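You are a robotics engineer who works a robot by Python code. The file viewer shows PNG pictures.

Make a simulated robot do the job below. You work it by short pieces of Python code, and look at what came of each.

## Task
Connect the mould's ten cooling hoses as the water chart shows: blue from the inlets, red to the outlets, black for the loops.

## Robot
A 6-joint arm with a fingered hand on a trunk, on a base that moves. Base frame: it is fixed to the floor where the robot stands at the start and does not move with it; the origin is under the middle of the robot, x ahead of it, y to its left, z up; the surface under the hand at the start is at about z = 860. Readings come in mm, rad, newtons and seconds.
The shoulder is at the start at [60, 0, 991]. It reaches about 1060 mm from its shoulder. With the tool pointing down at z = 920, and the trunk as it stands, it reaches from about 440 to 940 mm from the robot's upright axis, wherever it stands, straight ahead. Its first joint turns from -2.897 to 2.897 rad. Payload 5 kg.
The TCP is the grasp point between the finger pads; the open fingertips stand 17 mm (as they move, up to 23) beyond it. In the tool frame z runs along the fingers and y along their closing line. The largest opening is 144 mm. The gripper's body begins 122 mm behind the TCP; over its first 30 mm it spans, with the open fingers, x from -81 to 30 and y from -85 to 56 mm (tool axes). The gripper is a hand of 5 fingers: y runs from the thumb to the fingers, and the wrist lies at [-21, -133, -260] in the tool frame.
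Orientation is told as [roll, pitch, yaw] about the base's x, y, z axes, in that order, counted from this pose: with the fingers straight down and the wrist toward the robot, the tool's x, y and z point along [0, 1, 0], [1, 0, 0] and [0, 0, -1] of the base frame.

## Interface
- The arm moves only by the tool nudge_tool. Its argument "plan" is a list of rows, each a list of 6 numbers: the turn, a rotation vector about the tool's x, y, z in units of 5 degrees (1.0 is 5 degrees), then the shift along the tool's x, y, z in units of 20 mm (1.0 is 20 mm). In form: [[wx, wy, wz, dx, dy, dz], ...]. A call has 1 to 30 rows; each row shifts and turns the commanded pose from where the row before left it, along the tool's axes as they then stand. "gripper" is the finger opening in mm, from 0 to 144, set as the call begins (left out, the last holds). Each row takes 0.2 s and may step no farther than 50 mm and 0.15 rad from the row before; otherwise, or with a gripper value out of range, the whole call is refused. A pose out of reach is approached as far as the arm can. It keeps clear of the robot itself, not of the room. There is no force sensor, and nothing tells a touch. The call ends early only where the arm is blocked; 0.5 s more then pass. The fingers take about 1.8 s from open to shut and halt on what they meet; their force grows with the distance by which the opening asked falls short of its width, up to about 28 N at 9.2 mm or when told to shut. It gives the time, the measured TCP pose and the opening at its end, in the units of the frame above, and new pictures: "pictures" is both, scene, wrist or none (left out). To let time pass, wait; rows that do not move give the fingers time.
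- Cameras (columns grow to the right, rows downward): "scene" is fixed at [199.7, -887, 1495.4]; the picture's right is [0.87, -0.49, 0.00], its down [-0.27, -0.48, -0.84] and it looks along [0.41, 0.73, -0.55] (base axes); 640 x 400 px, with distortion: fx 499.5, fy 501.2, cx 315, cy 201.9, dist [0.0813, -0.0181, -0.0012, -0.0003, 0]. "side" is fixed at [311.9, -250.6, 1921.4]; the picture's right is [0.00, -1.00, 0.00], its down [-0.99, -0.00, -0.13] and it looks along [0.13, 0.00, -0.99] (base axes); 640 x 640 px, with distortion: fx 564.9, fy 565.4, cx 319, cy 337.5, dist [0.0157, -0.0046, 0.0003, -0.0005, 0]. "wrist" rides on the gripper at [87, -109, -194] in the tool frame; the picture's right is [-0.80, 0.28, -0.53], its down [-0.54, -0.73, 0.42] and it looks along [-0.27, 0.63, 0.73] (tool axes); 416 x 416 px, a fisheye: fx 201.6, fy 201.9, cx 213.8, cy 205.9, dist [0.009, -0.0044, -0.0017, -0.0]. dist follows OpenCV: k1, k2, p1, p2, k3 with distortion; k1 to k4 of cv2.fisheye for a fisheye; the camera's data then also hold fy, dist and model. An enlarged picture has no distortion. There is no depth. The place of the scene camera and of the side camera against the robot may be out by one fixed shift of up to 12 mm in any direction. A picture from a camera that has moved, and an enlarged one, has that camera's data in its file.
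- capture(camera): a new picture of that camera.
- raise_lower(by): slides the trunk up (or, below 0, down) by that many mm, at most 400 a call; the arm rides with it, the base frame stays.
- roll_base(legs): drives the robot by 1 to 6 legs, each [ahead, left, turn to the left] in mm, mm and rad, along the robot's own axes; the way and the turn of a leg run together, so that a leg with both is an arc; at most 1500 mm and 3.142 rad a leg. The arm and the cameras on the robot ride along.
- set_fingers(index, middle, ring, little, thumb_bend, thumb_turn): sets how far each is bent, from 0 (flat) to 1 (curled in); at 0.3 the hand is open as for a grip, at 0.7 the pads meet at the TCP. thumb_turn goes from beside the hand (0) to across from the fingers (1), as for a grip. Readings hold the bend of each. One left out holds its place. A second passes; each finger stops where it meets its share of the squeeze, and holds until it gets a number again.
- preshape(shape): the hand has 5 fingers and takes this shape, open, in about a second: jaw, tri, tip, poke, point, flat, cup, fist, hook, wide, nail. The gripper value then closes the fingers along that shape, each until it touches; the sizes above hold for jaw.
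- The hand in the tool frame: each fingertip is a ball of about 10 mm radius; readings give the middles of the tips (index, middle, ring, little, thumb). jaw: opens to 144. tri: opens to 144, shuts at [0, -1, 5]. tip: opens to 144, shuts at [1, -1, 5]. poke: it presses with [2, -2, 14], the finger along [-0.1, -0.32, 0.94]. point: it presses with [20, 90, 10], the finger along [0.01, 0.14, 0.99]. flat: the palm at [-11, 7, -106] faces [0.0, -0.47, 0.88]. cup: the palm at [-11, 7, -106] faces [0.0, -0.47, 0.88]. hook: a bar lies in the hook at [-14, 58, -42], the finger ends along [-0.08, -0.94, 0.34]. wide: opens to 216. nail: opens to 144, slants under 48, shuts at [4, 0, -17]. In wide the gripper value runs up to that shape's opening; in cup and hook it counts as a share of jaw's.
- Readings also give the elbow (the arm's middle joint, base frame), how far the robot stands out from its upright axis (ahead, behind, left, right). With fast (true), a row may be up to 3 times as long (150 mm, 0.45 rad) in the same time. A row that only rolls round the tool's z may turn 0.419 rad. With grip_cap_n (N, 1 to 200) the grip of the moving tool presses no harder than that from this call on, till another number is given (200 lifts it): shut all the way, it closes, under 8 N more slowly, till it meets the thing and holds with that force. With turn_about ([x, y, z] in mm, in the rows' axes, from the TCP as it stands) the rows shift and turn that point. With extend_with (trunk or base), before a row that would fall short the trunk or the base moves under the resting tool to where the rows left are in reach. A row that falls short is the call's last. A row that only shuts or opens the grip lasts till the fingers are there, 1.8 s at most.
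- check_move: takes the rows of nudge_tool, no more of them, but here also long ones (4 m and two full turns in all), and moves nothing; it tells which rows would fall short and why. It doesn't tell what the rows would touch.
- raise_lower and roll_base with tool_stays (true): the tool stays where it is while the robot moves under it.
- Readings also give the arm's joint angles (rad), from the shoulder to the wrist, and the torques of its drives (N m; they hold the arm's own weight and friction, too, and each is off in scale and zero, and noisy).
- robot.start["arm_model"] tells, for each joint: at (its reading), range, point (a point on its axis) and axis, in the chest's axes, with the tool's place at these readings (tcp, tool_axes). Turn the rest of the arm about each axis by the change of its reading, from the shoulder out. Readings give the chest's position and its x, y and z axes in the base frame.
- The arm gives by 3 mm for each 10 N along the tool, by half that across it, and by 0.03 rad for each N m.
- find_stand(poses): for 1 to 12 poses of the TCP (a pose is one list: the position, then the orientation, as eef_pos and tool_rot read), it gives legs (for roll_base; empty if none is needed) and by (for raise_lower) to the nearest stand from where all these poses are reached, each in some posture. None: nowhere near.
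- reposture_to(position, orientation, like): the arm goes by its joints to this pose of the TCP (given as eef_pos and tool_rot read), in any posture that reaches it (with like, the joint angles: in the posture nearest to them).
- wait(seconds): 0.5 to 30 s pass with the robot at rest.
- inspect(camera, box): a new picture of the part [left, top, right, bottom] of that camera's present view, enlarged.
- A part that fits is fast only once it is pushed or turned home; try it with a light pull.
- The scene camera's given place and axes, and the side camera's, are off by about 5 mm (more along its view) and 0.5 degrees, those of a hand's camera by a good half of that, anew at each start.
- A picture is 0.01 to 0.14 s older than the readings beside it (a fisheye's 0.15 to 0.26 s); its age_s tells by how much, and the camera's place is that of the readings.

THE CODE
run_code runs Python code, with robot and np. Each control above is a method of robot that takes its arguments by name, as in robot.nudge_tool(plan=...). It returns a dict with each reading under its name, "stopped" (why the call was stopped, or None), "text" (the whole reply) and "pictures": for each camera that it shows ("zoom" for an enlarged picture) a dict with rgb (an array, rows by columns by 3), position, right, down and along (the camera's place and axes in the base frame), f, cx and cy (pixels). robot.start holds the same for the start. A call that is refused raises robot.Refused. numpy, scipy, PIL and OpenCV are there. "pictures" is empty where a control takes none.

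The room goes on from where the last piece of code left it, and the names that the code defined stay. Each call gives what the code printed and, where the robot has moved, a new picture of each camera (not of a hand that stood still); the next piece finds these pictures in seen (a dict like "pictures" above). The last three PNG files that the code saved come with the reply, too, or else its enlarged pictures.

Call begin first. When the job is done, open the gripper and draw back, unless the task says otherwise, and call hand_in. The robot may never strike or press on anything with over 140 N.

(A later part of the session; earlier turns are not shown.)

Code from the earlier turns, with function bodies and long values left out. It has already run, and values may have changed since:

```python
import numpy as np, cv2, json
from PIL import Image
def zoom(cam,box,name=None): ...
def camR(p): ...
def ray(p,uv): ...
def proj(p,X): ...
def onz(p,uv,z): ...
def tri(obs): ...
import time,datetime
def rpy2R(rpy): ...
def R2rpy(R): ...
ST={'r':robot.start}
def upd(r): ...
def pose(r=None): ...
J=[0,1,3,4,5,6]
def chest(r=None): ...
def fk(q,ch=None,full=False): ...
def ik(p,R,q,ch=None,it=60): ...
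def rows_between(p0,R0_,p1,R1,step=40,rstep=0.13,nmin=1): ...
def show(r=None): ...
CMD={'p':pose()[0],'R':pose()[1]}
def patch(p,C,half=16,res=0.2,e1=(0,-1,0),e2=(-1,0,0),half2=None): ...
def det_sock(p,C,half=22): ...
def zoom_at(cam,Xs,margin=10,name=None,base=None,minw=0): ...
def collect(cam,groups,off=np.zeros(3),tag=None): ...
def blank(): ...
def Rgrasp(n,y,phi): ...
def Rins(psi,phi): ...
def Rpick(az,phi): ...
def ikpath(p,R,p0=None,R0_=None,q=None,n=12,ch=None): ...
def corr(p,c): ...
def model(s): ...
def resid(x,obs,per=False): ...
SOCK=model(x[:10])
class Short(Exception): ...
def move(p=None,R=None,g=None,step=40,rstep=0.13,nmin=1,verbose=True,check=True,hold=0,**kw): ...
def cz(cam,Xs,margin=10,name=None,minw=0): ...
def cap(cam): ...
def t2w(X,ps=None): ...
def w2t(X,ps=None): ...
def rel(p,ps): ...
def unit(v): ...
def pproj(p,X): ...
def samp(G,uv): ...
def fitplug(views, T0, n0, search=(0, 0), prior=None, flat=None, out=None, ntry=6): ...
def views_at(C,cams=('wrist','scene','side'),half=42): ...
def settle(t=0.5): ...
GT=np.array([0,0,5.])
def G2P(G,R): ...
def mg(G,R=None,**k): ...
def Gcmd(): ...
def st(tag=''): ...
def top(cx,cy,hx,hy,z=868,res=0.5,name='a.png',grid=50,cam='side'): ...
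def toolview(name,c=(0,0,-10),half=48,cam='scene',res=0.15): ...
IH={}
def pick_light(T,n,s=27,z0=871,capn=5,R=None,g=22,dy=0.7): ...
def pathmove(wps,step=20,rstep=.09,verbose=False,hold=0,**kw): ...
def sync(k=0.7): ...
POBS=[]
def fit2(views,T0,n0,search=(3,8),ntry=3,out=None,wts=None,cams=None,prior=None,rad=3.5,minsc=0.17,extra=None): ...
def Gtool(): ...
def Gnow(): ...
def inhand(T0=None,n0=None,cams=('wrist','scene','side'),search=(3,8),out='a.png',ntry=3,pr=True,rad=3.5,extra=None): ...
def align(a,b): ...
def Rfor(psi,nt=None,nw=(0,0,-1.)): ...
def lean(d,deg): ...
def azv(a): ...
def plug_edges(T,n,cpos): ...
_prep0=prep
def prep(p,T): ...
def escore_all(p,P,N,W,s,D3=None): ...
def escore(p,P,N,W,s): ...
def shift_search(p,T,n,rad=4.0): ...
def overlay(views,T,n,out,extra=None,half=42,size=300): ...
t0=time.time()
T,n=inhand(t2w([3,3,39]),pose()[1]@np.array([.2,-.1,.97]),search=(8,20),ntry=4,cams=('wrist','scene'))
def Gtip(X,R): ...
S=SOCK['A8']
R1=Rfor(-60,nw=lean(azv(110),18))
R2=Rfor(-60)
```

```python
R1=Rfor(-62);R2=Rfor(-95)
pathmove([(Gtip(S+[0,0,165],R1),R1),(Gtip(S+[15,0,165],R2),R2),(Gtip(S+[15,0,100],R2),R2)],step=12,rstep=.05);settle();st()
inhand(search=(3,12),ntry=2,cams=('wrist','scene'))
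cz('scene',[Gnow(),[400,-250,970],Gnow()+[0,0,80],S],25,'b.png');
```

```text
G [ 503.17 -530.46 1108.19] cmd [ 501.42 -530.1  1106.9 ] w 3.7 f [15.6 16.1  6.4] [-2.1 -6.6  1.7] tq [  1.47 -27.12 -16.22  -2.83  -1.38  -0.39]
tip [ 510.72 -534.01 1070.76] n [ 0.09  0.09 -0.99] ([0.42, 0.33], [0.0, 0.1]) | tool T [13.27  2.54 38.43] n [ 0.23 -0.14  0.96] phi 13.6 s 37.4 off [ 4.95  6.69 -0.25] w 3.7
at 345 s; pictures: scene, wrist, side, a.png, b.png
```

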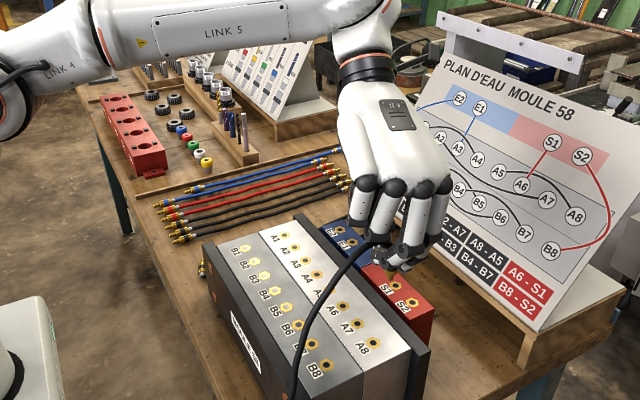

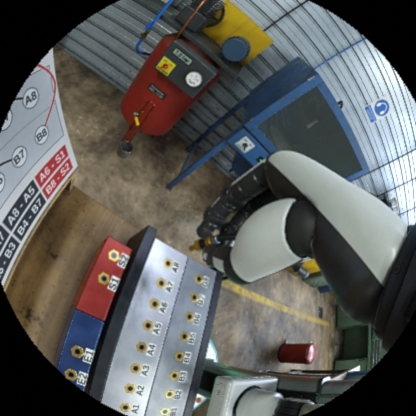

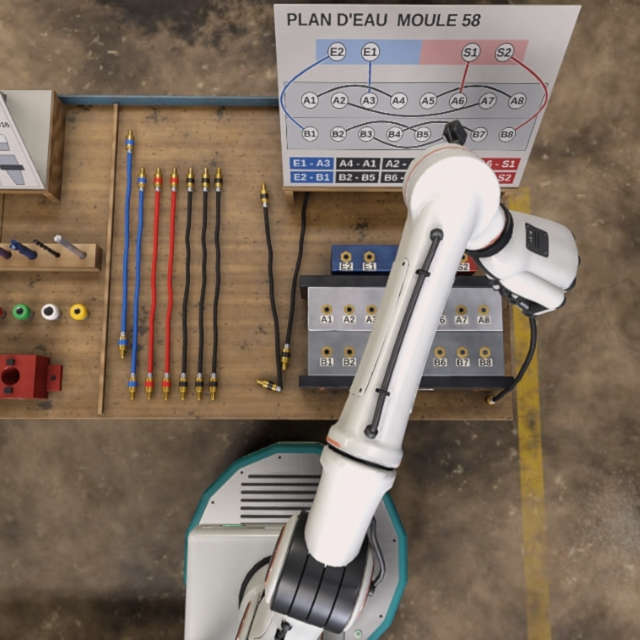

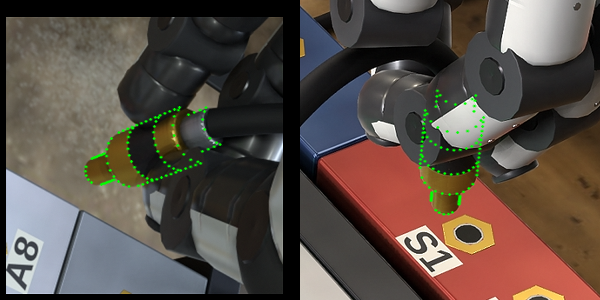

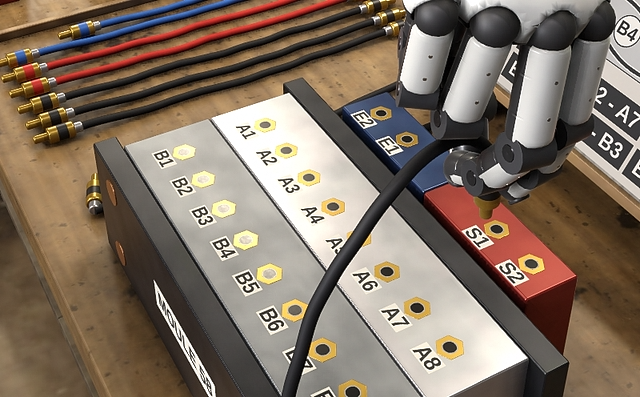

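```python
def wrist_fix(S,rad=85,pr=True):
    # shift of the wrist camera that brings the sockets near S to their known places
    ks=[k for k in SOCK if np.linalg.norm(SOCK[k][:2]-S[:2])<rad and k not in USED]
    if not ks: return np.zeros(3)
    p=cz('wrist',[SOCK[k] for k in ks],12,minw=70);E=[];Ms=[]
    for k in ks:
        d=det_sock(p,SOCK[k],half=16)
        if d is not None and np.linalg.norm(d[1]-SOCK[k])<7:
            v=ray(p,d[0]);M=np.eye(3)-np.outer(v,v);E.append(M@(SOCK[k]-p['position']));Ms.append(M)
    if not E:
        if pr: print('no sockets seen by wrist')
        return np.zeros(3)
    sh=np.linalg.solve(sum(Ms)+0.02*np.eye(3),sum(E))
    if pr: print('wrist fix',len(E),sh,'res',np.round([np.linalg.norm(e-M@sh) for e,M in zip(E,Ms)],2))
    return sh
USED=set()
def circ(S,r=4.6,k=12): return [S+r*np.array([np.cos(a),np.sin(a),0]) for a in np.linspace(0,2*np.pi,k,endpoint=False)]
def measure(S,cams=('wrist','scene'),search=(2,6),ntry=2,out='a.png',T0=None,n0=None,fix=True,prior=None):
    pm,Rm=pose();sh=wrist_fix(S) if fix else np.zeros(3)
    T0=t2w(IH['T']) if T0 is None else np.array(T0,float);n0=Rm@IH['n'] if n0 is None else unit(n0)
    V=views_at(T0-16*n0,cams,half=36+search[0])
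    for c,p in zip(cams,V):
        if c=='wrist':p['position']=p['position']+sh
        p['_pos0']=p['position'].copy()
    T,n,sc=fit2(V,T0,n0,search=search,ntry=ntry,out=out,wts=[1]*len(V),rad=2,extra=circ(S),prior=prior)
    IH['T']=w2t(T);IH['n']=n@Rm;IH['V']=V;IH['sc']=sc[0];IH['Tw']=T;IH['nw']=n
    print('tip-socket',T-S,'n',n,'tilt %.1f'%np.degrees(np.arccos(-n[2])),sc,'| tool T',IH['T'],'n',IH['n'],'w',ST['r']['grip_width'])
    return T,n
def correct(S,h,rot=True,**k):
    T,n=IH['Tw'],IH['nw'];dR=align(n,[0,0,-1]) if rot else np.eye(3)
    pm,Rm=pose();arm=T-pm;newp=S+[0,0,h]-dR@arm
    move(CMD['p']+(newp-pm),dR@CMD['R'],verbose=False,**k)
sync();R2=Rfor(-70)
pathmove([(Gtip(S+[0,0,60],R2),R2),(Gtip(S+[0,0,15],R2),R2)],step=12,rstep=.05);settle();st()
T,n=measure(S,search=(3,10),ntry=3)
```

```text
G [ 481.38 -534.09 1023.01] cmd [ 482.47 -533.38 1021.31] w 3.7 f [14.8 16.4  5.9] [-2.  -7.7  1.8] tq [  2.02 -23.   -17.69  -2.73  -0.98  -0.32]
wrist fix 5 [ 1.5   0.67 -1.26] res [0.17 0.04 0.05 0.13 0.15]
tip-socket [-0.49 -0.05 14.03] n [ 0.02  0.03 -1.  ] tilt 1.8 ([0.46, 0.36], [0.1, 0.1]) | tool T [14.04  2.38 38.16] n [ 0.26 -0.16  0.95] w 3.7
at 349 s; pictures: scene, wrist, side, a.png
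```

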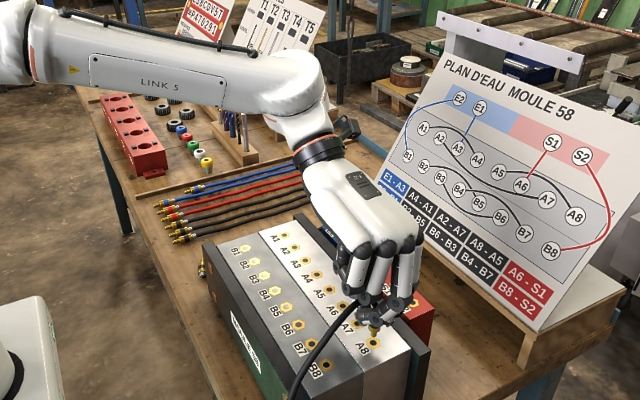

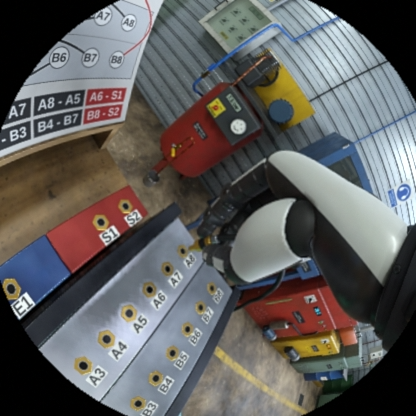

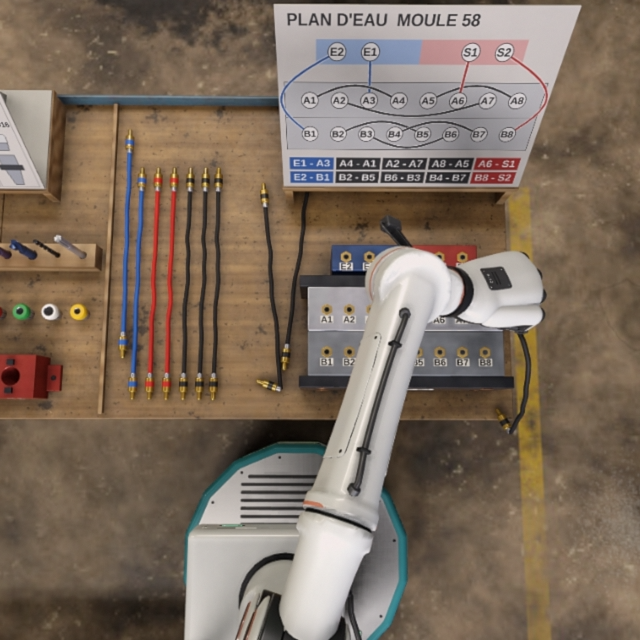

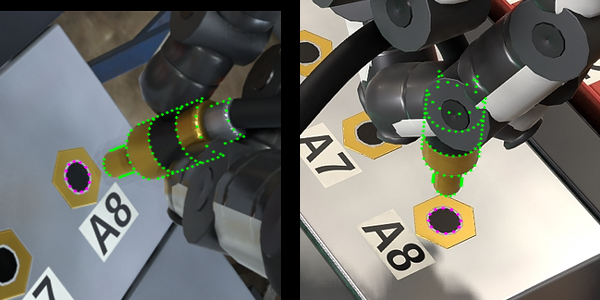

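```python
SIG=np.array([.4,.45,.3,.08,.09,.05])
def tq(): return np.array(ST['r']['joint torques'])[J]
def force(t0,X=None):
    pp,RR,pts,axs=fk(ST['r']['joint angles'],full=True);X=t2w(IH['T']) if X is None else X
    Jt=np.array([np.cross(a,(X-c)/1000) for a,c in zip(axs,pts)])
    return -np.linalg.lstsq(np.vstack([Jt/SIG[:,None],np.eye(3)*0.15]),np.r_[(tq()-t0)/SIG,0,0,0],rcond=None)[0]
def base_tq(k=2):
    a=[tq()]
    for _ in range(k): upd(robot.nudge_tool(plan=[[0]*6]));a.append(tq())
    return np.mean(a,0)
def down(d,**k): move(CMD['p']+[0,0,-d],verbose=False,hold=1,**k)
correct(S,3);settle();T,n=measure(S,search=(0,0))
correct(S,2,rot=False);t0=base_tq();z0=pose()[0][2];zc0=CMD['p'][2]
for i in range(8):
    down(2.5);F=force(t0);print('cmd %.1f act %.1f'%(zc0-CMD['p'][2],z0-pose()[0][2]),'F',F,'w',ST['r']['grip_width'])
    if F[2]>12:break
settle();T,n=measure(S,search=(3,6),out='b.png')
```

```text
wrist fix 4 [ 0.64 -1.63  0.24] res [0.19 0.05 0.04 0.19]
tip-socket [ 0.62 -0.92  3.58] n [-0.01 -0.01 -1.  ] tilt 0.9 ([0.41, 0.37], [0.1, 0.1]) | tool T [12.69  1.99 38.49] n [ 0.25 -0.15  0.96] w 3.7
cmd 2.5 act 2.5 F [-0.34  0.21 -0.46] w 3.2
cmd 5.0 act 4.3 F [0.58 0.72 2.16] w 3.2
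cmd 7.5 act 7.1 F [1.39 0.91 2.86] w 3.5
cmd 10.0 act 7.6 F [1.43 1.76 5.57] w 3.5
cmd 12.5 act 10.6 F [2.37 0.38 3.42] w 3.5
cmd 15.0 act 10.6 F [1.58 1.45 6.56] w 3.5
cmd 17.5 act 12.0 F [1.58 1.07 9.24] w 3.6
cmd 20.0 act 11.7 F [ 0.82  1.77 12.42] w 3.7
wrist fix 4 [ 0.67 -0.83 -0.31] res [0.13 0.08 0.02 0.13]
tip-socket [-0.15 -0.03 -9.56] n [-0.01 -0.   -1.  ] tilt 0.7 ([0.25, 0.24], [0.1, 0.1]) | tool T [11.7   2.91 38.82] n [ 0.24 -0.17  0.96] w 3.7
at 362 s; pictures: scene, wrist, side, a.png, b.png
```

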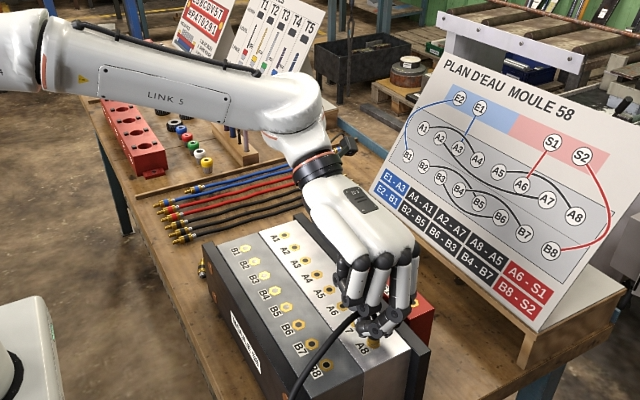

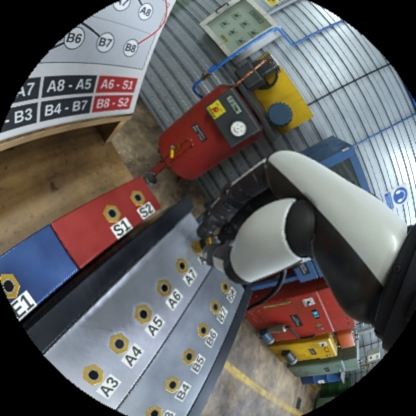

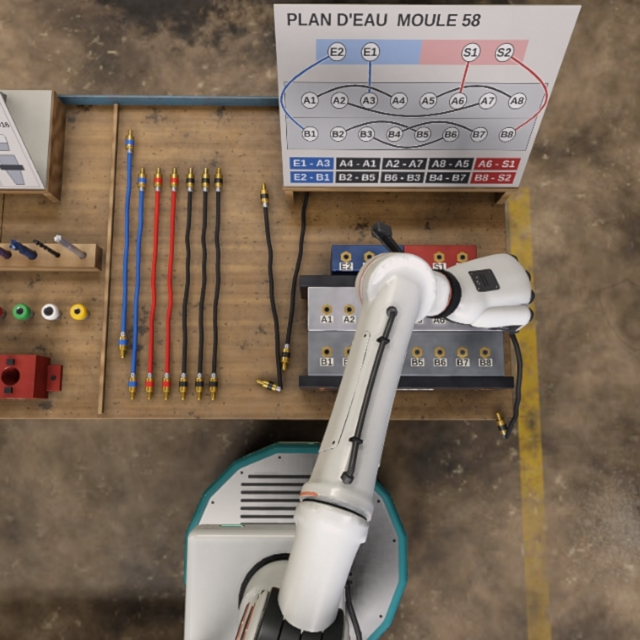

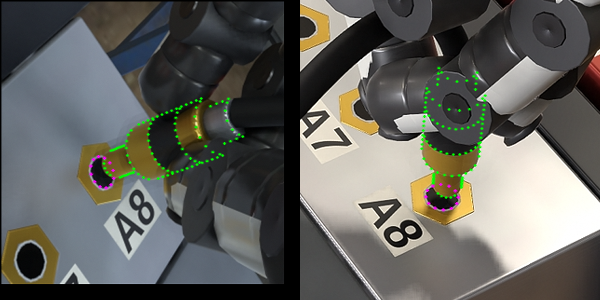

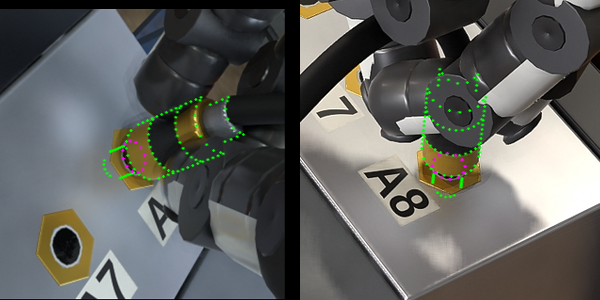

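```python
for i in range(6):
    down(2.0);F=force(t0);act=z0-pose()[0][2];print('cmd %.1f act %.1f'%(zc0-CMD['p'][2],act),'F',F,'w',ST['r']['grip_width'])
    if F[2]>30 or act>16:break
settle();T,n=measure(S,search=(3,6),out='b.png')
cz('scene',[S+[0,0,10]],18,'a.png');
```

```text
cmd 22.0 act 13.0 F [ 1.19  1.17 13.51] w 3.8
cmd 24.0 act 17.6 F [ 1.73  0.44 11.36] w 3.8
wrist fix 4 [ 0.36 -0.61  0.01] res [0.13 0.06 0.03 0.13]
tip-socket [ -2.15  -3.07 -13.93] n [-0.07 -0.1  -0.99] tilt 7.1 ([0.22, 0.22], [0.2, 0.2]) | tool T [ 8.51  4.84 38.39] n [ 0.16 -0.09  0.98] w 3.8
at 364 s; pictures: scene, wrist, side, b.png, a.png
```

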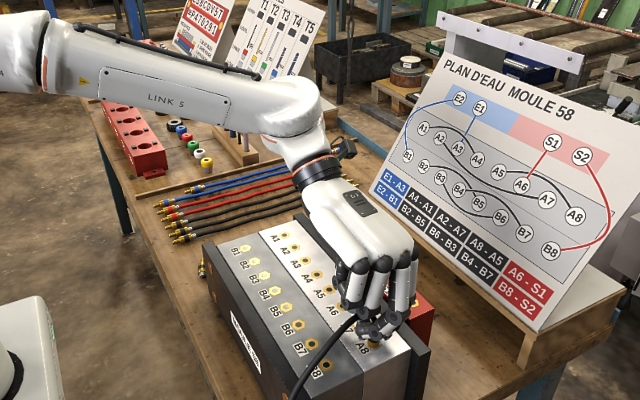

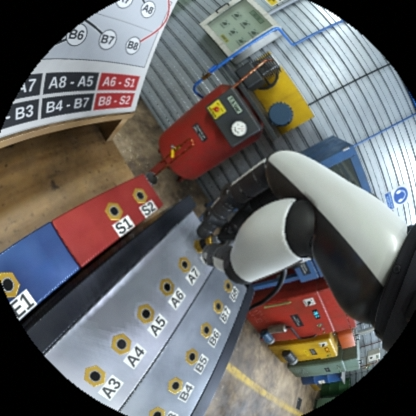

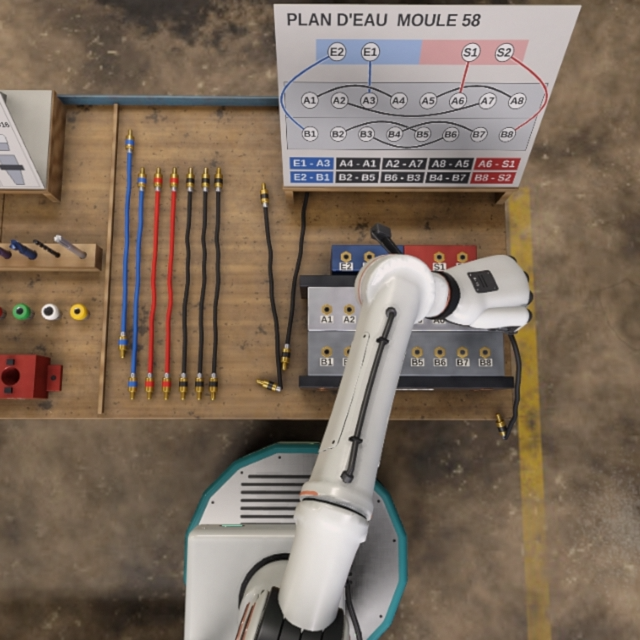

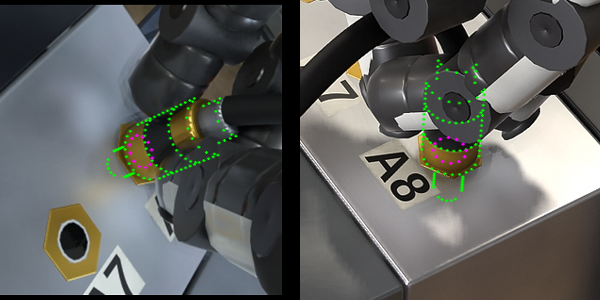

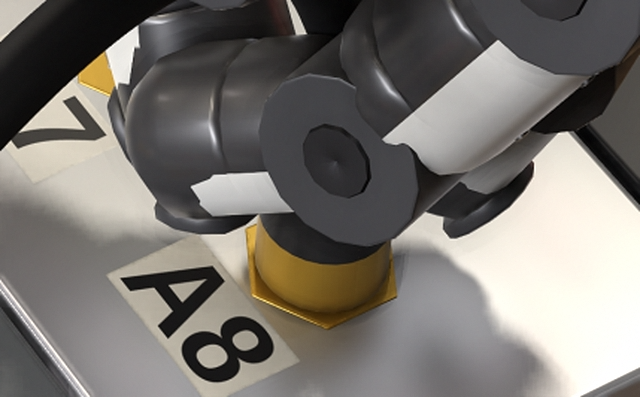

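```python
for d in (-6,-3,-3,-2):
    down(d);F=force(t0);act=z0-pose()[0][2];print('cmd %.1f act %.1f'%(zc0-CMD['p'][2],act),'F',F,'w',ST['r']['grip_width'])
down(6);move(g=30,verbose=False,hold=4,grip_cap_n=200);USED.add('A8')
pm,Rm=pose();print(Rm)
G=Gcmd();pathmove([(G+[0,0,25],None),(G+[35,0,70],None),(G+[50,30,170],None)],step=12);settle(1)
cz('scene',[S+[0,0,100],S+[-130,0,0],S],20,'a.png');
inhand(S+[0,0,-14],[0,0,-1],cams=('wrist','scene'),search=(0,0),out='b.png');
```

```text
cmd 18.0 act 17.1 F [3.76 0.7  1.66] w 3.7
cmd 15.0 act 16.9 F [ 2.96  1.04 -1.71] w 3.7
cmd 12.0 act 16.8 F [ 4.34  0.19 -7.27] w 3.2
cmd 10.0 act 16.5 F [ 4.33  0.55 -9.41] w 3.4
[[ 0.92  0.35 -0.19]
 [ 0.3  -0.93 -0.23]
 [-0.26  0.16 -0.95]]
tip [ 487.95 -541.27  957.89] n [-0.03 -0.04 -1.  ] ([0.42, 0.52], [0.2, 0.5]) | tool T [ -0.66 -10.04 217.41] n [ 0.22 -0.13  0.97] phi 13.0 s 206.6 off [-46.96  17.99  13.27] w 30.6
at 373 s; pictures: scene, wrist, side, a.png, b.png
```

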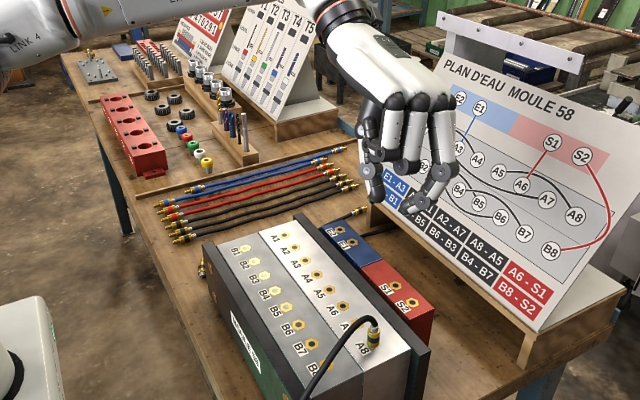

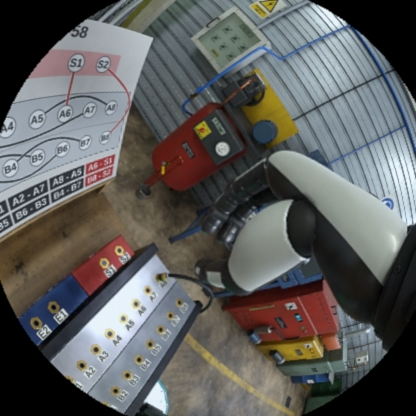

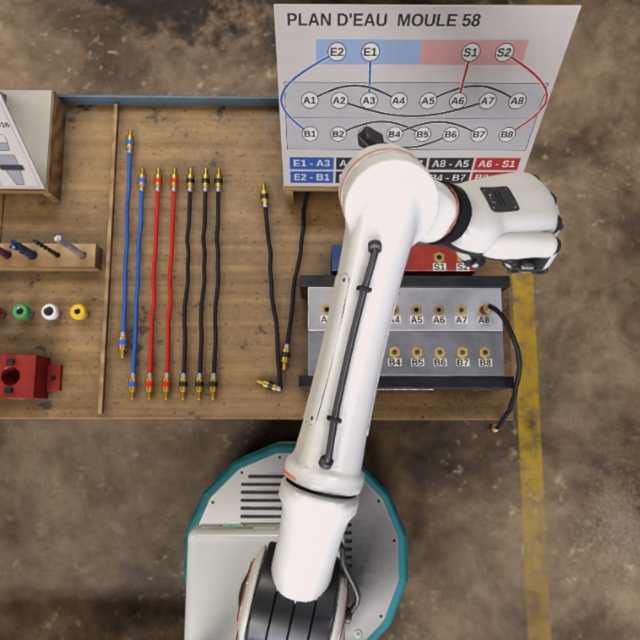

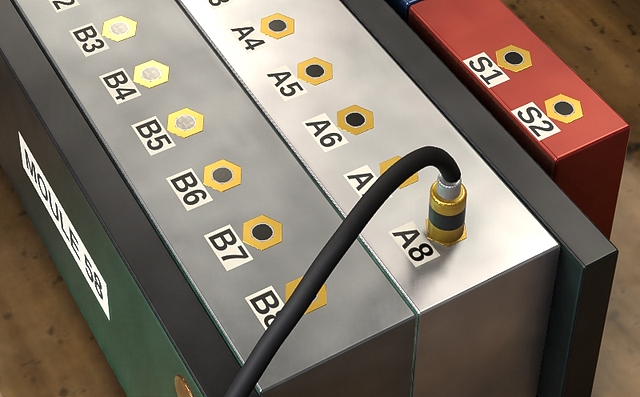

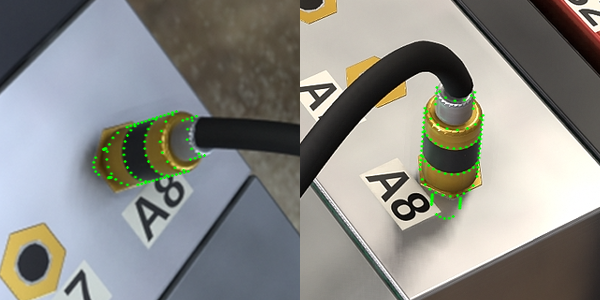

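```python
upd(robot.preshape(shape='tip'))
pathmove([([450,-480,1180],Rins(-50,0)),([300,-480,1080],Rins(-60,10))],step=30,gripper=30);settle();sync()
w=cz('wrist',[[285,-600,800],[285,-600,900],[490,-540,1030],[360,-600,970]],15,'a.png')
s=cz('side',[[285,-600,800],[490,-540,1030]],25,'b.png')
```

```text
at 378 s; pictures: scene, wrist, side, a.png, b.png
```

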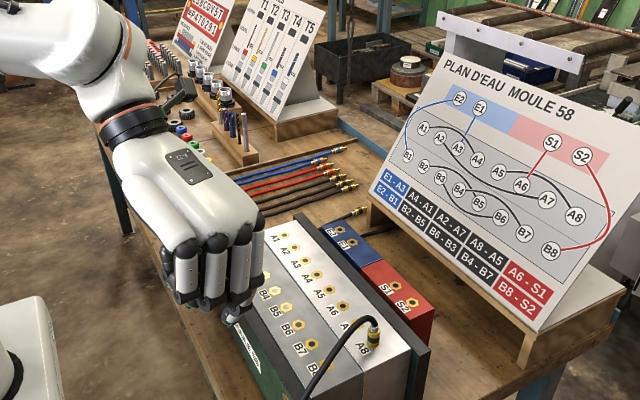

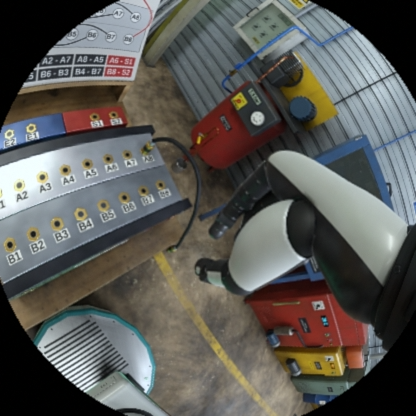

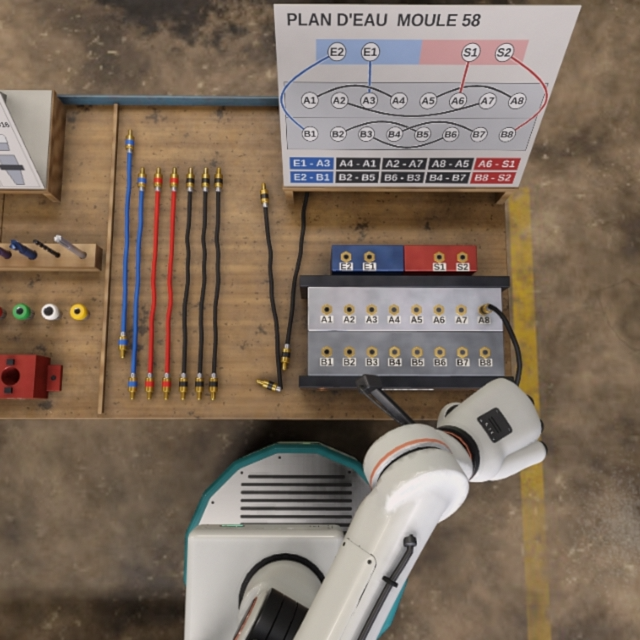

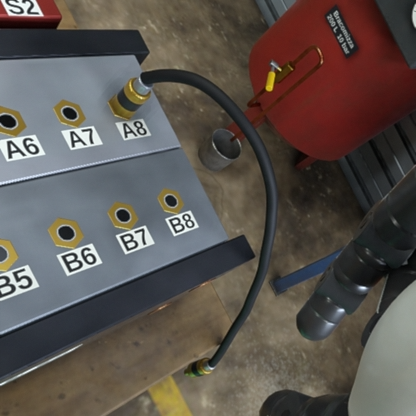

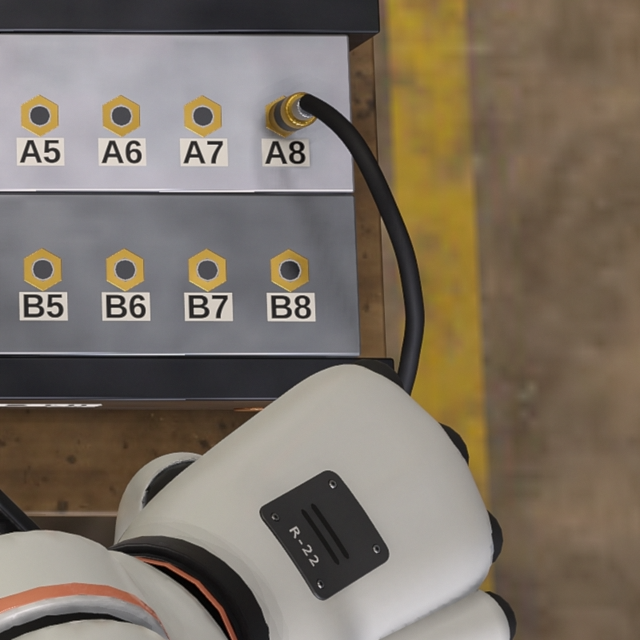

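```python
Xs,e=tri([(w,(200,369)),(cap('side'),(495,427))]);print(Xs,e)
w1=cz('wrist',[Xs],25,minw=50);wA=w
pathmove([([240,-560,1000],Rins(-60,10))],step=30);settle()
w2=cz('wrist',[Xs],25,minw=50)
T,n,sc=fit2([w2,w1],Xs+[0,0,-26],[0,0,-1],search=(8,15),ntry=4,out='b.png');print(T,n,sc)
wB=cz('wrist',[Xs+[0,0,-30],Xs+[0,0,100],[400,-590,1000]],15,'a.png')
```

```text
[ 287.29 -603.23  803.75] [2.2, 2.2]
[ 288.84 -593.34  793.43] [ 0.01 -0.02 -1.  ] ([0.4, 0.42], [0.0, 0.0])
at 380 s; pictures: scene, wrist, side, b.png, a.png
```

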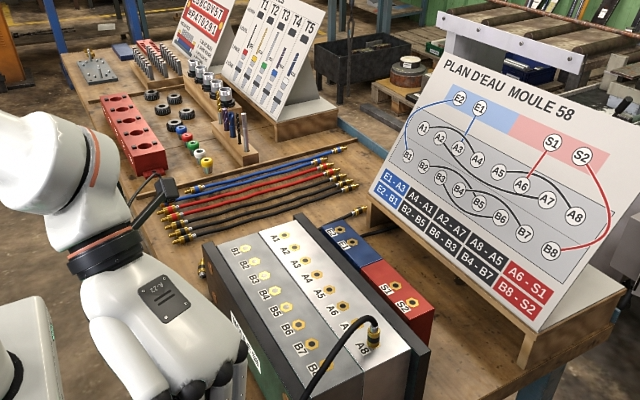

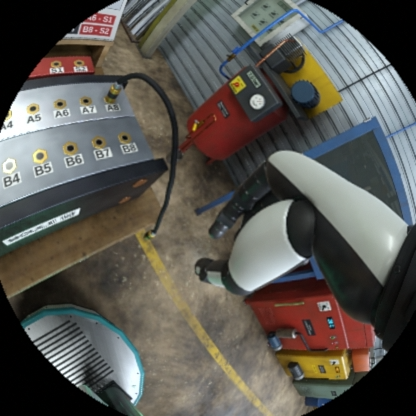

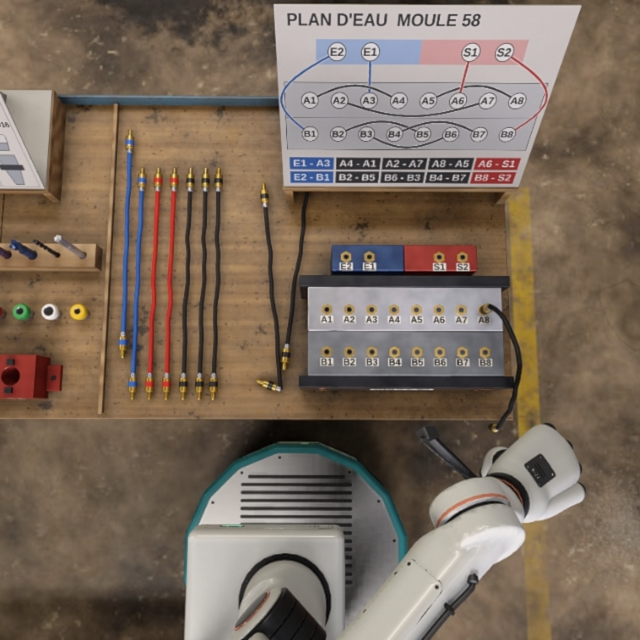

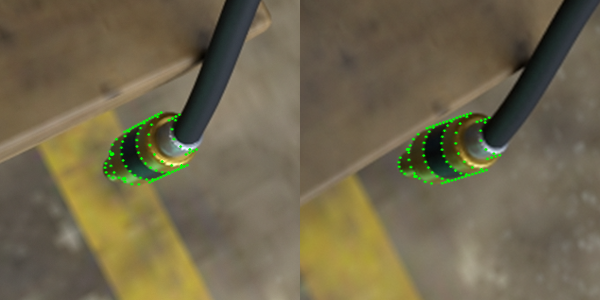

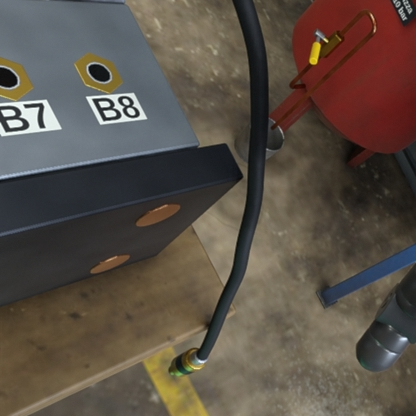

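```python
def hand_spheres(shape='tip',g=16):
    h=(g-16)/2;L=[]
    def chain(pts):
        for (a,ra),(b,rb) in zip(pts[:-1],pts[1:]):
            k=max(1,int(np.linalg.norm(np.array(a)-b)/10))
            for t in np.linspace(0,1,k,endpoint=False): L.append(np.r_[np.array(a)*(1-t)+np.array(b)*t,ra*(1-t)+rb*t])
        L.append(np.r_[pts[-1][0],pts[-1][1]])
    chain([((0,-18-h,4),10.5),((0,-29-h*.9,-26),13),((0,-46-h*.4,-74),15),((2,-55,-105),21),((0,-60,-135),25)]);L.append(np.r_[4,-21-h,14,3.5]);L.append(np.r_[-4,-21-h,14,3.5])
    xs=[0] if shape=='tip' else [12,-12]
    for x,xm in zip(xs,(15,-14)):
        chain([((x,17+h,5),9.5),((x+(xm-x)*.2,30+h*.9,-16),11),((x+(xm-x)*.5,47+h*.6,-45),12),((xm,55,-95),14)]);L.append(np.r_[x+4,20+h,14,3.5]);L.append(np.r_[x-4,20+h,14,3.5])
    if shape=='tip': chain([((-12,-5,-67),10),((-17,10,-47),11),((-20,42,-45),12),((-14,55,-98),14)])
    chain([((-35,-10,-79),10),((-38,5,-55),11),((-43,35,-50),12),((-40,48,-103),14)]);chain([((-52,-12,-88),9),((-53,-6,-67),10),((-62,20,-63),11),((-63,35,-112),14)])
    for c in [(10,25,-120),(-22,25,-125),(-55,15,-130),(5,-10,-145),(-25,-10,-150),(-55,-15,-150)]:L.append(np.r_[c,25])
    chain([((-21,-50,-165),36),((-21,-90,-205),42),((-21,-133,-260),55)]);chain([((87,-109,-196),20),((50,-105,-205),13),((10,-100,-215),13)])
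    return np.array(L,float)
BOX={'table':([304,-627,815],[918,900,860]),'mould':([358,-584,860],[549,-227,971]),'manifold':([557,-529,860],[602,-281,971]),'stand':([717,-600,860],[900,-197,947]),'rack':([300,165,860],[918,900,990])}
def boxd(P,lo,hi):
    d=np.maximum(np.array(lo)-P,P-np.array(hi));return np.linalg.norm(np.maximum(d,0),axis=1)+np.minimum(d.max(1),0)
def segd(P,a,b):
    ab=b-a;t=np.clip((P-a)@ab/(ab@ab),0,1);return np.linalg.norm(P-a-t[:,None]*ab,axis=1)
HOSES={}
def clear(G,R,shape='tip',g=16,skip=(),hoses=False):
    H=hand_spheres(shape,g);P=H[:,:3]@R.T+G2P(G,R);r=H[:,3];out={}
    for k,(lo,hi) in BOX.items(): out[k]=(boxd(P,lo,hi)-r).min()
    nb=unit([-(1209-946),0,865-717]);loc=np.c_[(P-[717,0,946])@nb,P[:,1],(P-[717,0,946])@np.array([nb[2],0,-nb[0]])]
    out['chart']=(boxd(loc,[-40,-600,0],[0,-196,302])-r).min()
    for k in USED:
        if k not in skip: out[k]=min((segd(P,SOCK[k],SOCK[k]+[0,0,22])-8-r).min(),(segd(P,SOCK[k],SOCK[k]+[0,0,34])-5-r).min())
    if hoses:
        for k,X in HOSES.items(): out['h'+k]=(np.linalg.norm(P[:,None]-X[None],axis=2).min(1)-r-4).min()
    return {k:round(float(v)) for k,v in sorted(out.items(),key=lambda a:a[1])[:3]}
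def ikall(p,R,ch=None):
    sols=[]
    for q5 in (-2.4,-1.2,0,1.2,2.4):
        for q6 in (-1.3,1.3):
            for q7 in (-2,0,2):
                cp=(ch or chest())[0];q=np.array([-np.arctan2(p[1]-cp[1],p[0]-cp[0]),0.2,0,1.8,q5,q6,q7]);q,e=ik(np.array(p,float),R,q,ch,it=40)
                if e<1e-3 and not any(np.abs(q-s).max()<.05 for s in sols): sols.append(q)
    return sols
Tsw=T.copy();G=Tsw+[0,0,33]
for bx,by in [(-90,-199),(-250,-300)]:
  ch=(np.array([bx,by,991.5]),np.eye(3))
  for psi,phi in [(-90,-25),(-90,-15),(-70,-25),(90,45),(70,45),(50,45)]:
    R=Rins(psi,phi);print(bx,by,psi,phi,clear(G,R,g=28),[s[J].round(2).tolist() for s in ikall(G2P(G,R),R,ch)])
blank()
```

```text
-90 -199 -90 -25 {'table': 4, 'mould': 66, 'A8': 192} [[0.94, -0.03, 2.48, -2.23, 0.11, 2.92], [0.94, -0.03, 2.48, 0.96, -0.11, -0.16]]
-90 -199 -90 -15 {'table': 5, 'mould': 61, 'A8': 156} [[0.85, -0.01, 2.39, -1.23, 0.31, 1.78], [0.85, -0.01, 2.39, 2.07, -0.31, -1.2]]
-90 -199 -70 -25 {'table': -4, 'mould': 66, 'A8': 220} [[1.12, 0.03, 2.4, -1.46, -0.32, 1.97], [1.12, 0.03, 2.4, 1.52, 0.32, -1.33]]
-90 -199 90 45 {'table': 2, 'mould': 62, 'A8': 196} [[1.3, 0.54, 1.76, -1.78, -1.83, 0.24], [1.3, 0.54, 1.76, 0.21, 1.83, 2.23]]
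-90 -199 70 45 {'table': -6, 'mould': 53, 'A8': 189} [[1.33, 0.38, 2.02, -1.7, -1.52, 0.17], [1.33, 0.38, 2.02, 0.55, 1.52, 2.43]]
-90 -199 50 45 {'table': -11, 'mould': 41, 'A8': 181} [[1.31, 0.22, 2.26, -1.54, -1.21, 0.09], [1.31, 0.22, 2.26, 0.93, 1.21, 2.57]]
-250 -300 -90 -25 {'table': 4, 'mould': 66, 'A8': 192} [[0.43, 0.12, 2.3, -1.54, 0.49, 2.42], [0.43, 0.12, 2.3, 1.85, -0.49, -0.47]]
-250 -300 -90 -15 {'table': 5, 'mould': 61, 'A8': 156} [[0.39, 0.17, 2.17, -1.24, 0.67, 1.96], [0.39, 0.17, 2.17, 2.25, -0.67, -0.84]]
-250 -300 -70 -25 {'table': -4, 'mould': 66, 'A8': 220} [[0.6, 0.1, 2.32, -2.02, 0.1, 2.71], [0.6, 0.1, 2.32, 1.16, -0.1, -0.37]]
-250 -300 90 45 {'table': 2, 'mould': 62, 'A8': 196} [[0.95, 0.49, 1.84, -1.69, -1.53, 0.25], [0.95, 0.49, 1.84, 0.55, 1.53, 2.49]]
-250 -300 70 45 {'table': -6, 'mould': 53, 'A8': 189} [[0.92, 0.33, 2.1, -1.55, -1.2, 0.16], [0.92, 0.33, 2.1, 0.93, 1.2, 2.64]]
-250 -300 50 45 {'table': -11, 'mould': 41, 'A8': 181} [[0.83, 0.19, 2.3, -1.29, -0.85, 0.02], [0.83, 0.19, 2.3, 1.41, 0.85, 2.71]]
at 380 s; pictures: a.png
```

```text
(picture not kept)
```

```python
def roll(dx,dy,stay=True):
    h=ST['r']['robot x, y, heading'][2];c,s_=np.cos(h),np.sin(h)
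    r=upd(robot.roll_base(legs=[[float(c*dx+s_*dy),float(-s_*dx+c*dy),float(-h)]],tool_stays=stay));print('base',r['robot x, y, heading'],r['stopped'],r['joint angles'])
    settle();CMD['p'],CMD['R']=pose()
roll(-150,-170)
R=Rins(-90,-25);G=Tsw+[0,0,33]
for GG in (G+[-60,0,100],G+[-60,0,20],G): print(ikpath(G2P(GG,R),R)[0][J])
pathmove([(G+[-70,0,110],R),(G+[-50,0,22],R)],step=25,gripper=30);settle();sync()
T,n=inhand(Tsw,[0,0,-1],cams=('wrist','side'),search=(3,4));st()
```

```text
base [-243.8, -370.3, -0.002] None [0.168, -0.176, 0.0, 2.042, -1.03, 1.237, 0.757]
[ 0.32 -0.34  2.45 -1.11  0.73  1.87]
[ 0.32 -0.17  2.55 -1.43  0.59  2.34]
[ 0.26  0.03  2.4  -1.51  0.61  2.46]
tip [ 288.32 -601.94  771.31] n [-0.01  0.01 -1.  ] ([0.48, 0.34], [0.2, 0.7]) | tool T [13.63  9.34 94.64] n [-0.43 -0.01  0.9 ] phi -25.2 s 75.2 off [45.58 10.44 21.51] w 28.7
 G [ 238.36 -592.24  846.94] cmd [ 238.46 -592.96  847.4 ] w 28.7 f [-0.1 25.1  6.2] [  0.2 -26.2   3.9] tq [  2.08 -11.54 -15.39  -1.39   0.51  -0.5 ]
at 389 s; pictures: scene, wrist, side, a.png
```

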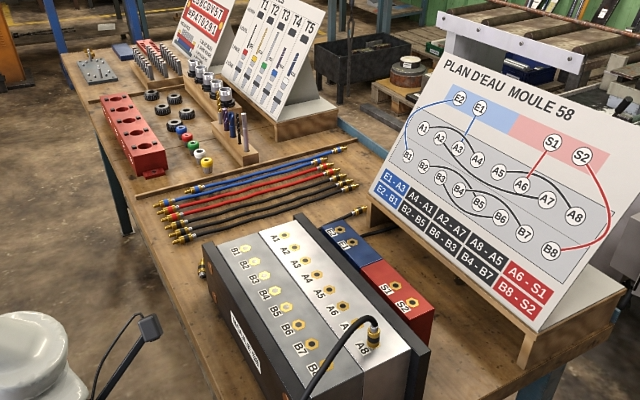

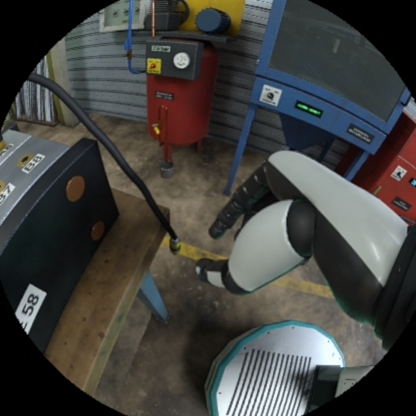

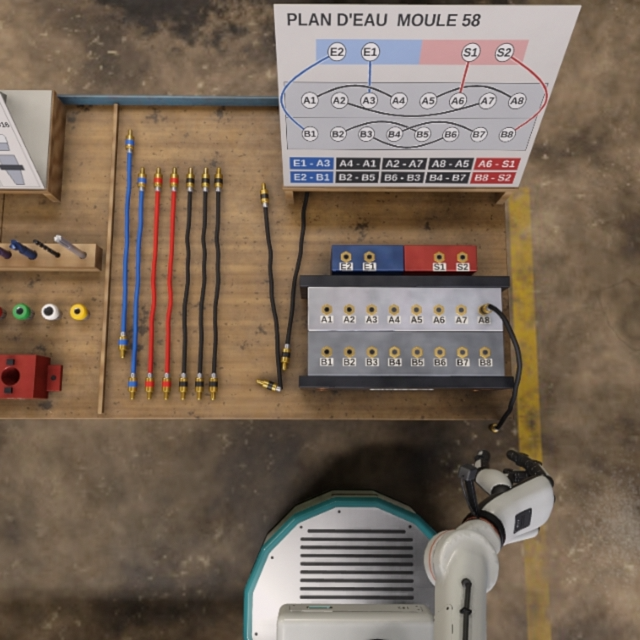

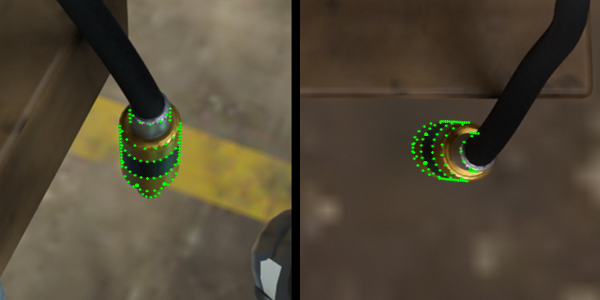

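```python
Xc=T-24*n
V=[views_at(Xc,('wrist',),half=45)[0]]
for GG in ([238,-730,830],[200,-640,760]):
    mg(GG,verbose=False,step=25);settle();V.append(views_at(Xc,('wrist',),half=55)[0])
T,n,sc=fit2(V[::-1],T+[0,3,8],[0,0,-1],search=(12,5),ntry=5,out='a.png',wts=[1,1,1]);print(T,n,sc)
cz('wrist',[T,T+[20,0,130]],20,'b.png');
```

```text
Traceback (most recent call last):
  File "code63", line 5, in <module>
    mg(GG,verbose=False,step=25);settle();V.append(views_at(Xc,('wrist',),half=55)[0])
    ~~^^^^^^^^^^^^^^^^^^^^^^^^^^
  File "code19", line 8, in mg
    return move(G2P(G,R),R,**k)
  File "code14", line 9, in move
    if 'fall short' in t.split('\n')[0] and not t.startswith('no'): raise Short(t.split('\n')[0])
                                                                    ^^^^^^^^^^^^^^^^^^^^^^^^^^^^^
Short: would fall short: row 5 (row 5: joint 3 at its end (1 is at the shoulder); short by 22.0 mm and 0.0 rad; the last pose is in reach with the trunk moved by -100.0 mm; with extend_with the robot looks for a place from which the rows are in reach)
at 391 s; pictures: scene, wrist, side, 843_zoom.png, 848_zoom.png
```

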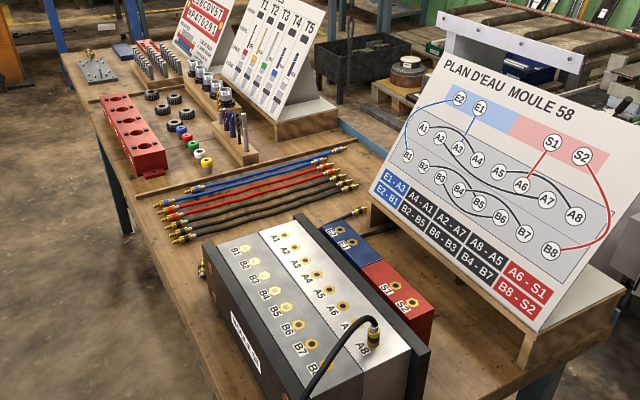

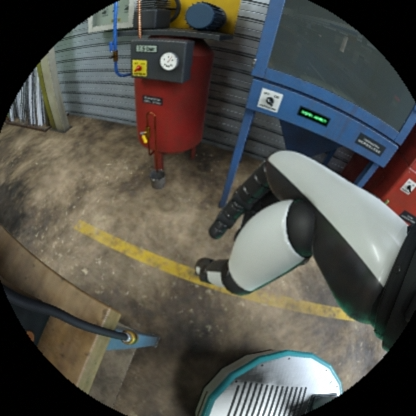

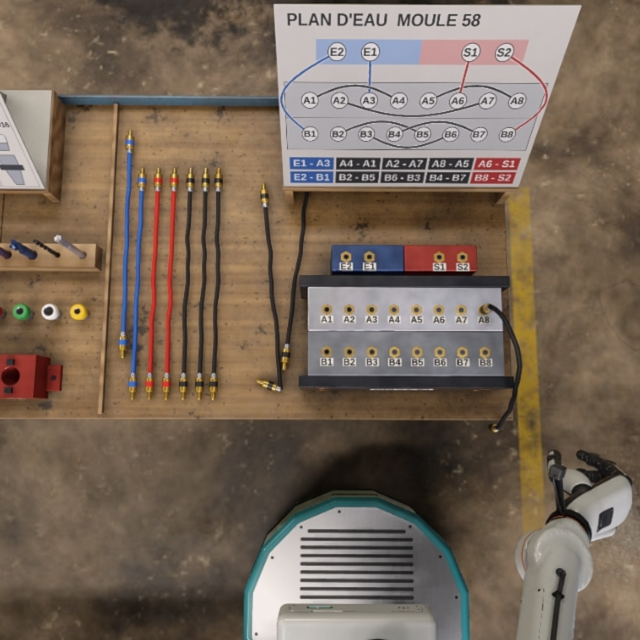

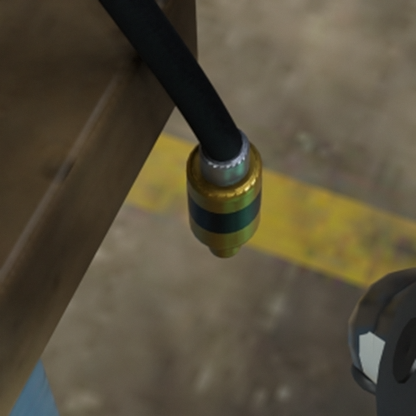

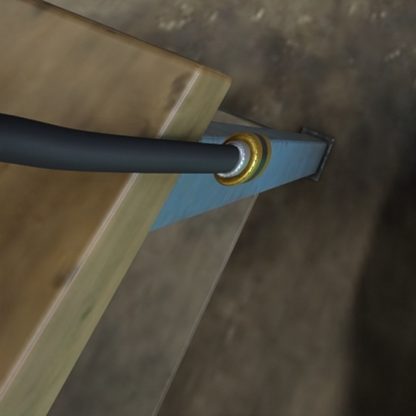

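```python
Xj,e=tri([(V[0],(224,150)),(V[1],(235,159))]);print(Xj,e)
vert=lambda T,n: 3.0*(1+n[2])*10
T,n,sc=fit2(V,Xj-[0,0,48],[0,0,-1],search=(2,3),ntry=2,out='a.png',wts=[1,1],prior=vert);print(T,n,sc)
print('table corner',onz(V[1],(222,75),860),onz(V[1],(5,415),860))
```

```text
[ 287.53 -598.78  824.84] [0.3, 0.3]
[ 288.11 -598.58  779.4 ] [-0. -0. -1.] ([0.48, 0.41], [1.1, 1.1])
table corner [ 295.47 -619.6   860.  ] [ 299.89 -547.16  860.  ]
at 391 s; pictures: a.png
```

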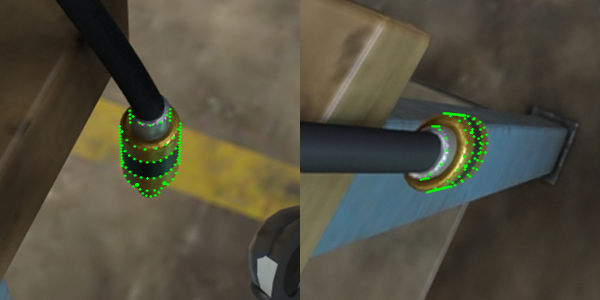

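```python
Tsw=T.copy();G=Tsw+[0,0,34]+CMD['R'][:,1]*0.5
pathmove([([238,-640,835],None),(G+[-35,0,12],None)],step=20);settle();sync()
pathmove([(G,None)],step=8,hold=1);settle();st()
V2=views_at(Tsw+[0,0,24],('wrist',),half=40)
T,n,sc=fit2(V2,Tsw,[0,0,-1],search=(2,3),ntry=2,out='a.png',prior=lambda T,n:vert(T,n)+0.01*(T[2]-Tsw[2])**2);print(T,n,sc,Gnow())
```

```text
G [ 288.27 -597.65  815.04] cmd [ 288.11 -599.08  813.4 ] w 28.6 f [-0.1 25.1  6.2] [  0.2 -26.2   3.9] tq [  1.43 -15.14 -14.07  -1.33   1.    -0.46]
[ 288.33 -598.66  779.42] [ 0.01  0.02 -1.  ] ([0.41], [0]) [ 288.27 -597.65  815.04]
at 396 s; pictures: scene, wrist, side, a.png
```

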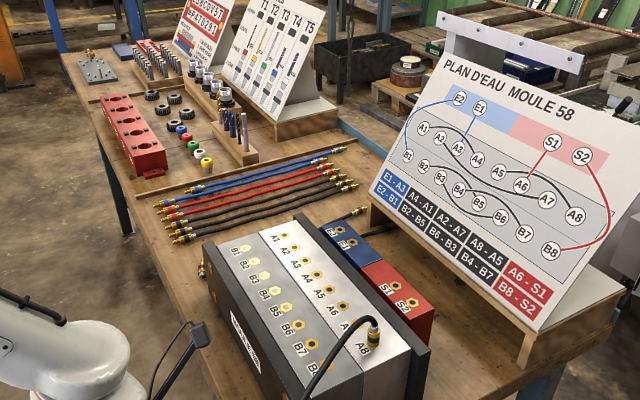

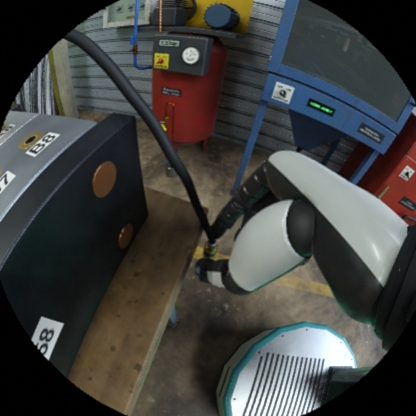

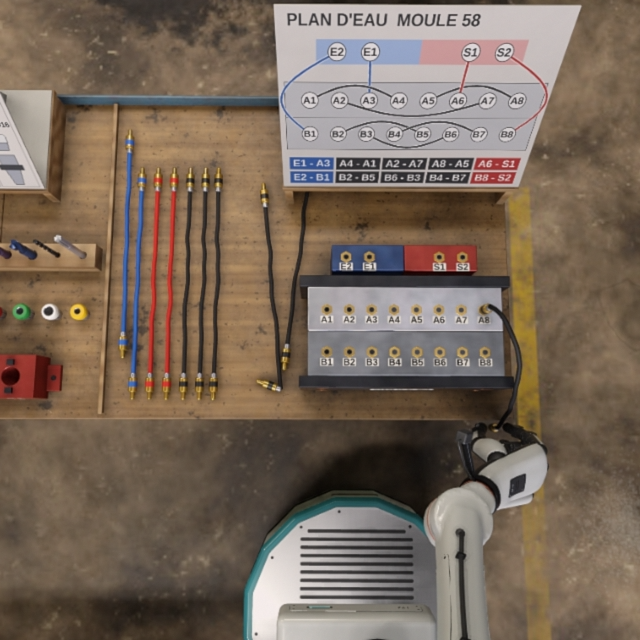

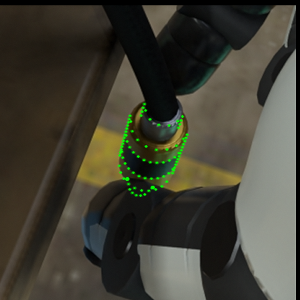

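```python
move(g=0,verbose=False,hold=3,grip_cap_n=6);st('closed')
move(g=0,verbose=False,hold=3,grip_cap_n=22);st('closed')
IH['T']=w2t(T);IH['n']=n@pose()[1]
G=Gcmd();pathmove([(G+[-10,0,20],None),(G+[-10,15,80],None),([290,-520,1000],None),([340,-450,1050],None)],step=15);settle();st()
inhand(search=(3,12),cams=('scene','wrist','side'));
```

```text
closed G [ 288.7 -595.5  814.8] cmd [ 288.11 -599.08  813.4 ] w 9.3 f [ 0.6 12.6  5.8] [  0.1 -18.    5.1] tq [  1.32 -15.34 -13.88  -1.33   0.9   -0.45]
closed G [ 287.85 -595.2   814.64] cmd [ 288.11 -599.08  813.4 ] w 8.6 f [ 1.  12.2  6.1] [ -1.9 -18.    4.2] tq [  1.68 -15.45 -14.11  -1.39   0.99  -0.46]
 G [ 340.19 -447.21 1050.72] cmd [ 340. -450. 1050.] w 8.7 f [ 1.  12.2  6.1] [  0.5 -18.2   4. ] tq [  1.97 -13.82 -16.52  -2.6   -1.04  -0.44]
tip [ 340.57 -452.43 1023.65] n [-0.   -0.17 -0.98] ([0.14, 0.27, 0.36], [0.0, 0.5, 0.5]) | tool T [-10.29   2.15  29.79] n [-0.42  0.17  0.89] phi -25.1 s 27.6 off [0.49 0.47 0.14] w 8.7
at 405 s; pictures: scene, wrist, side, a.png
```

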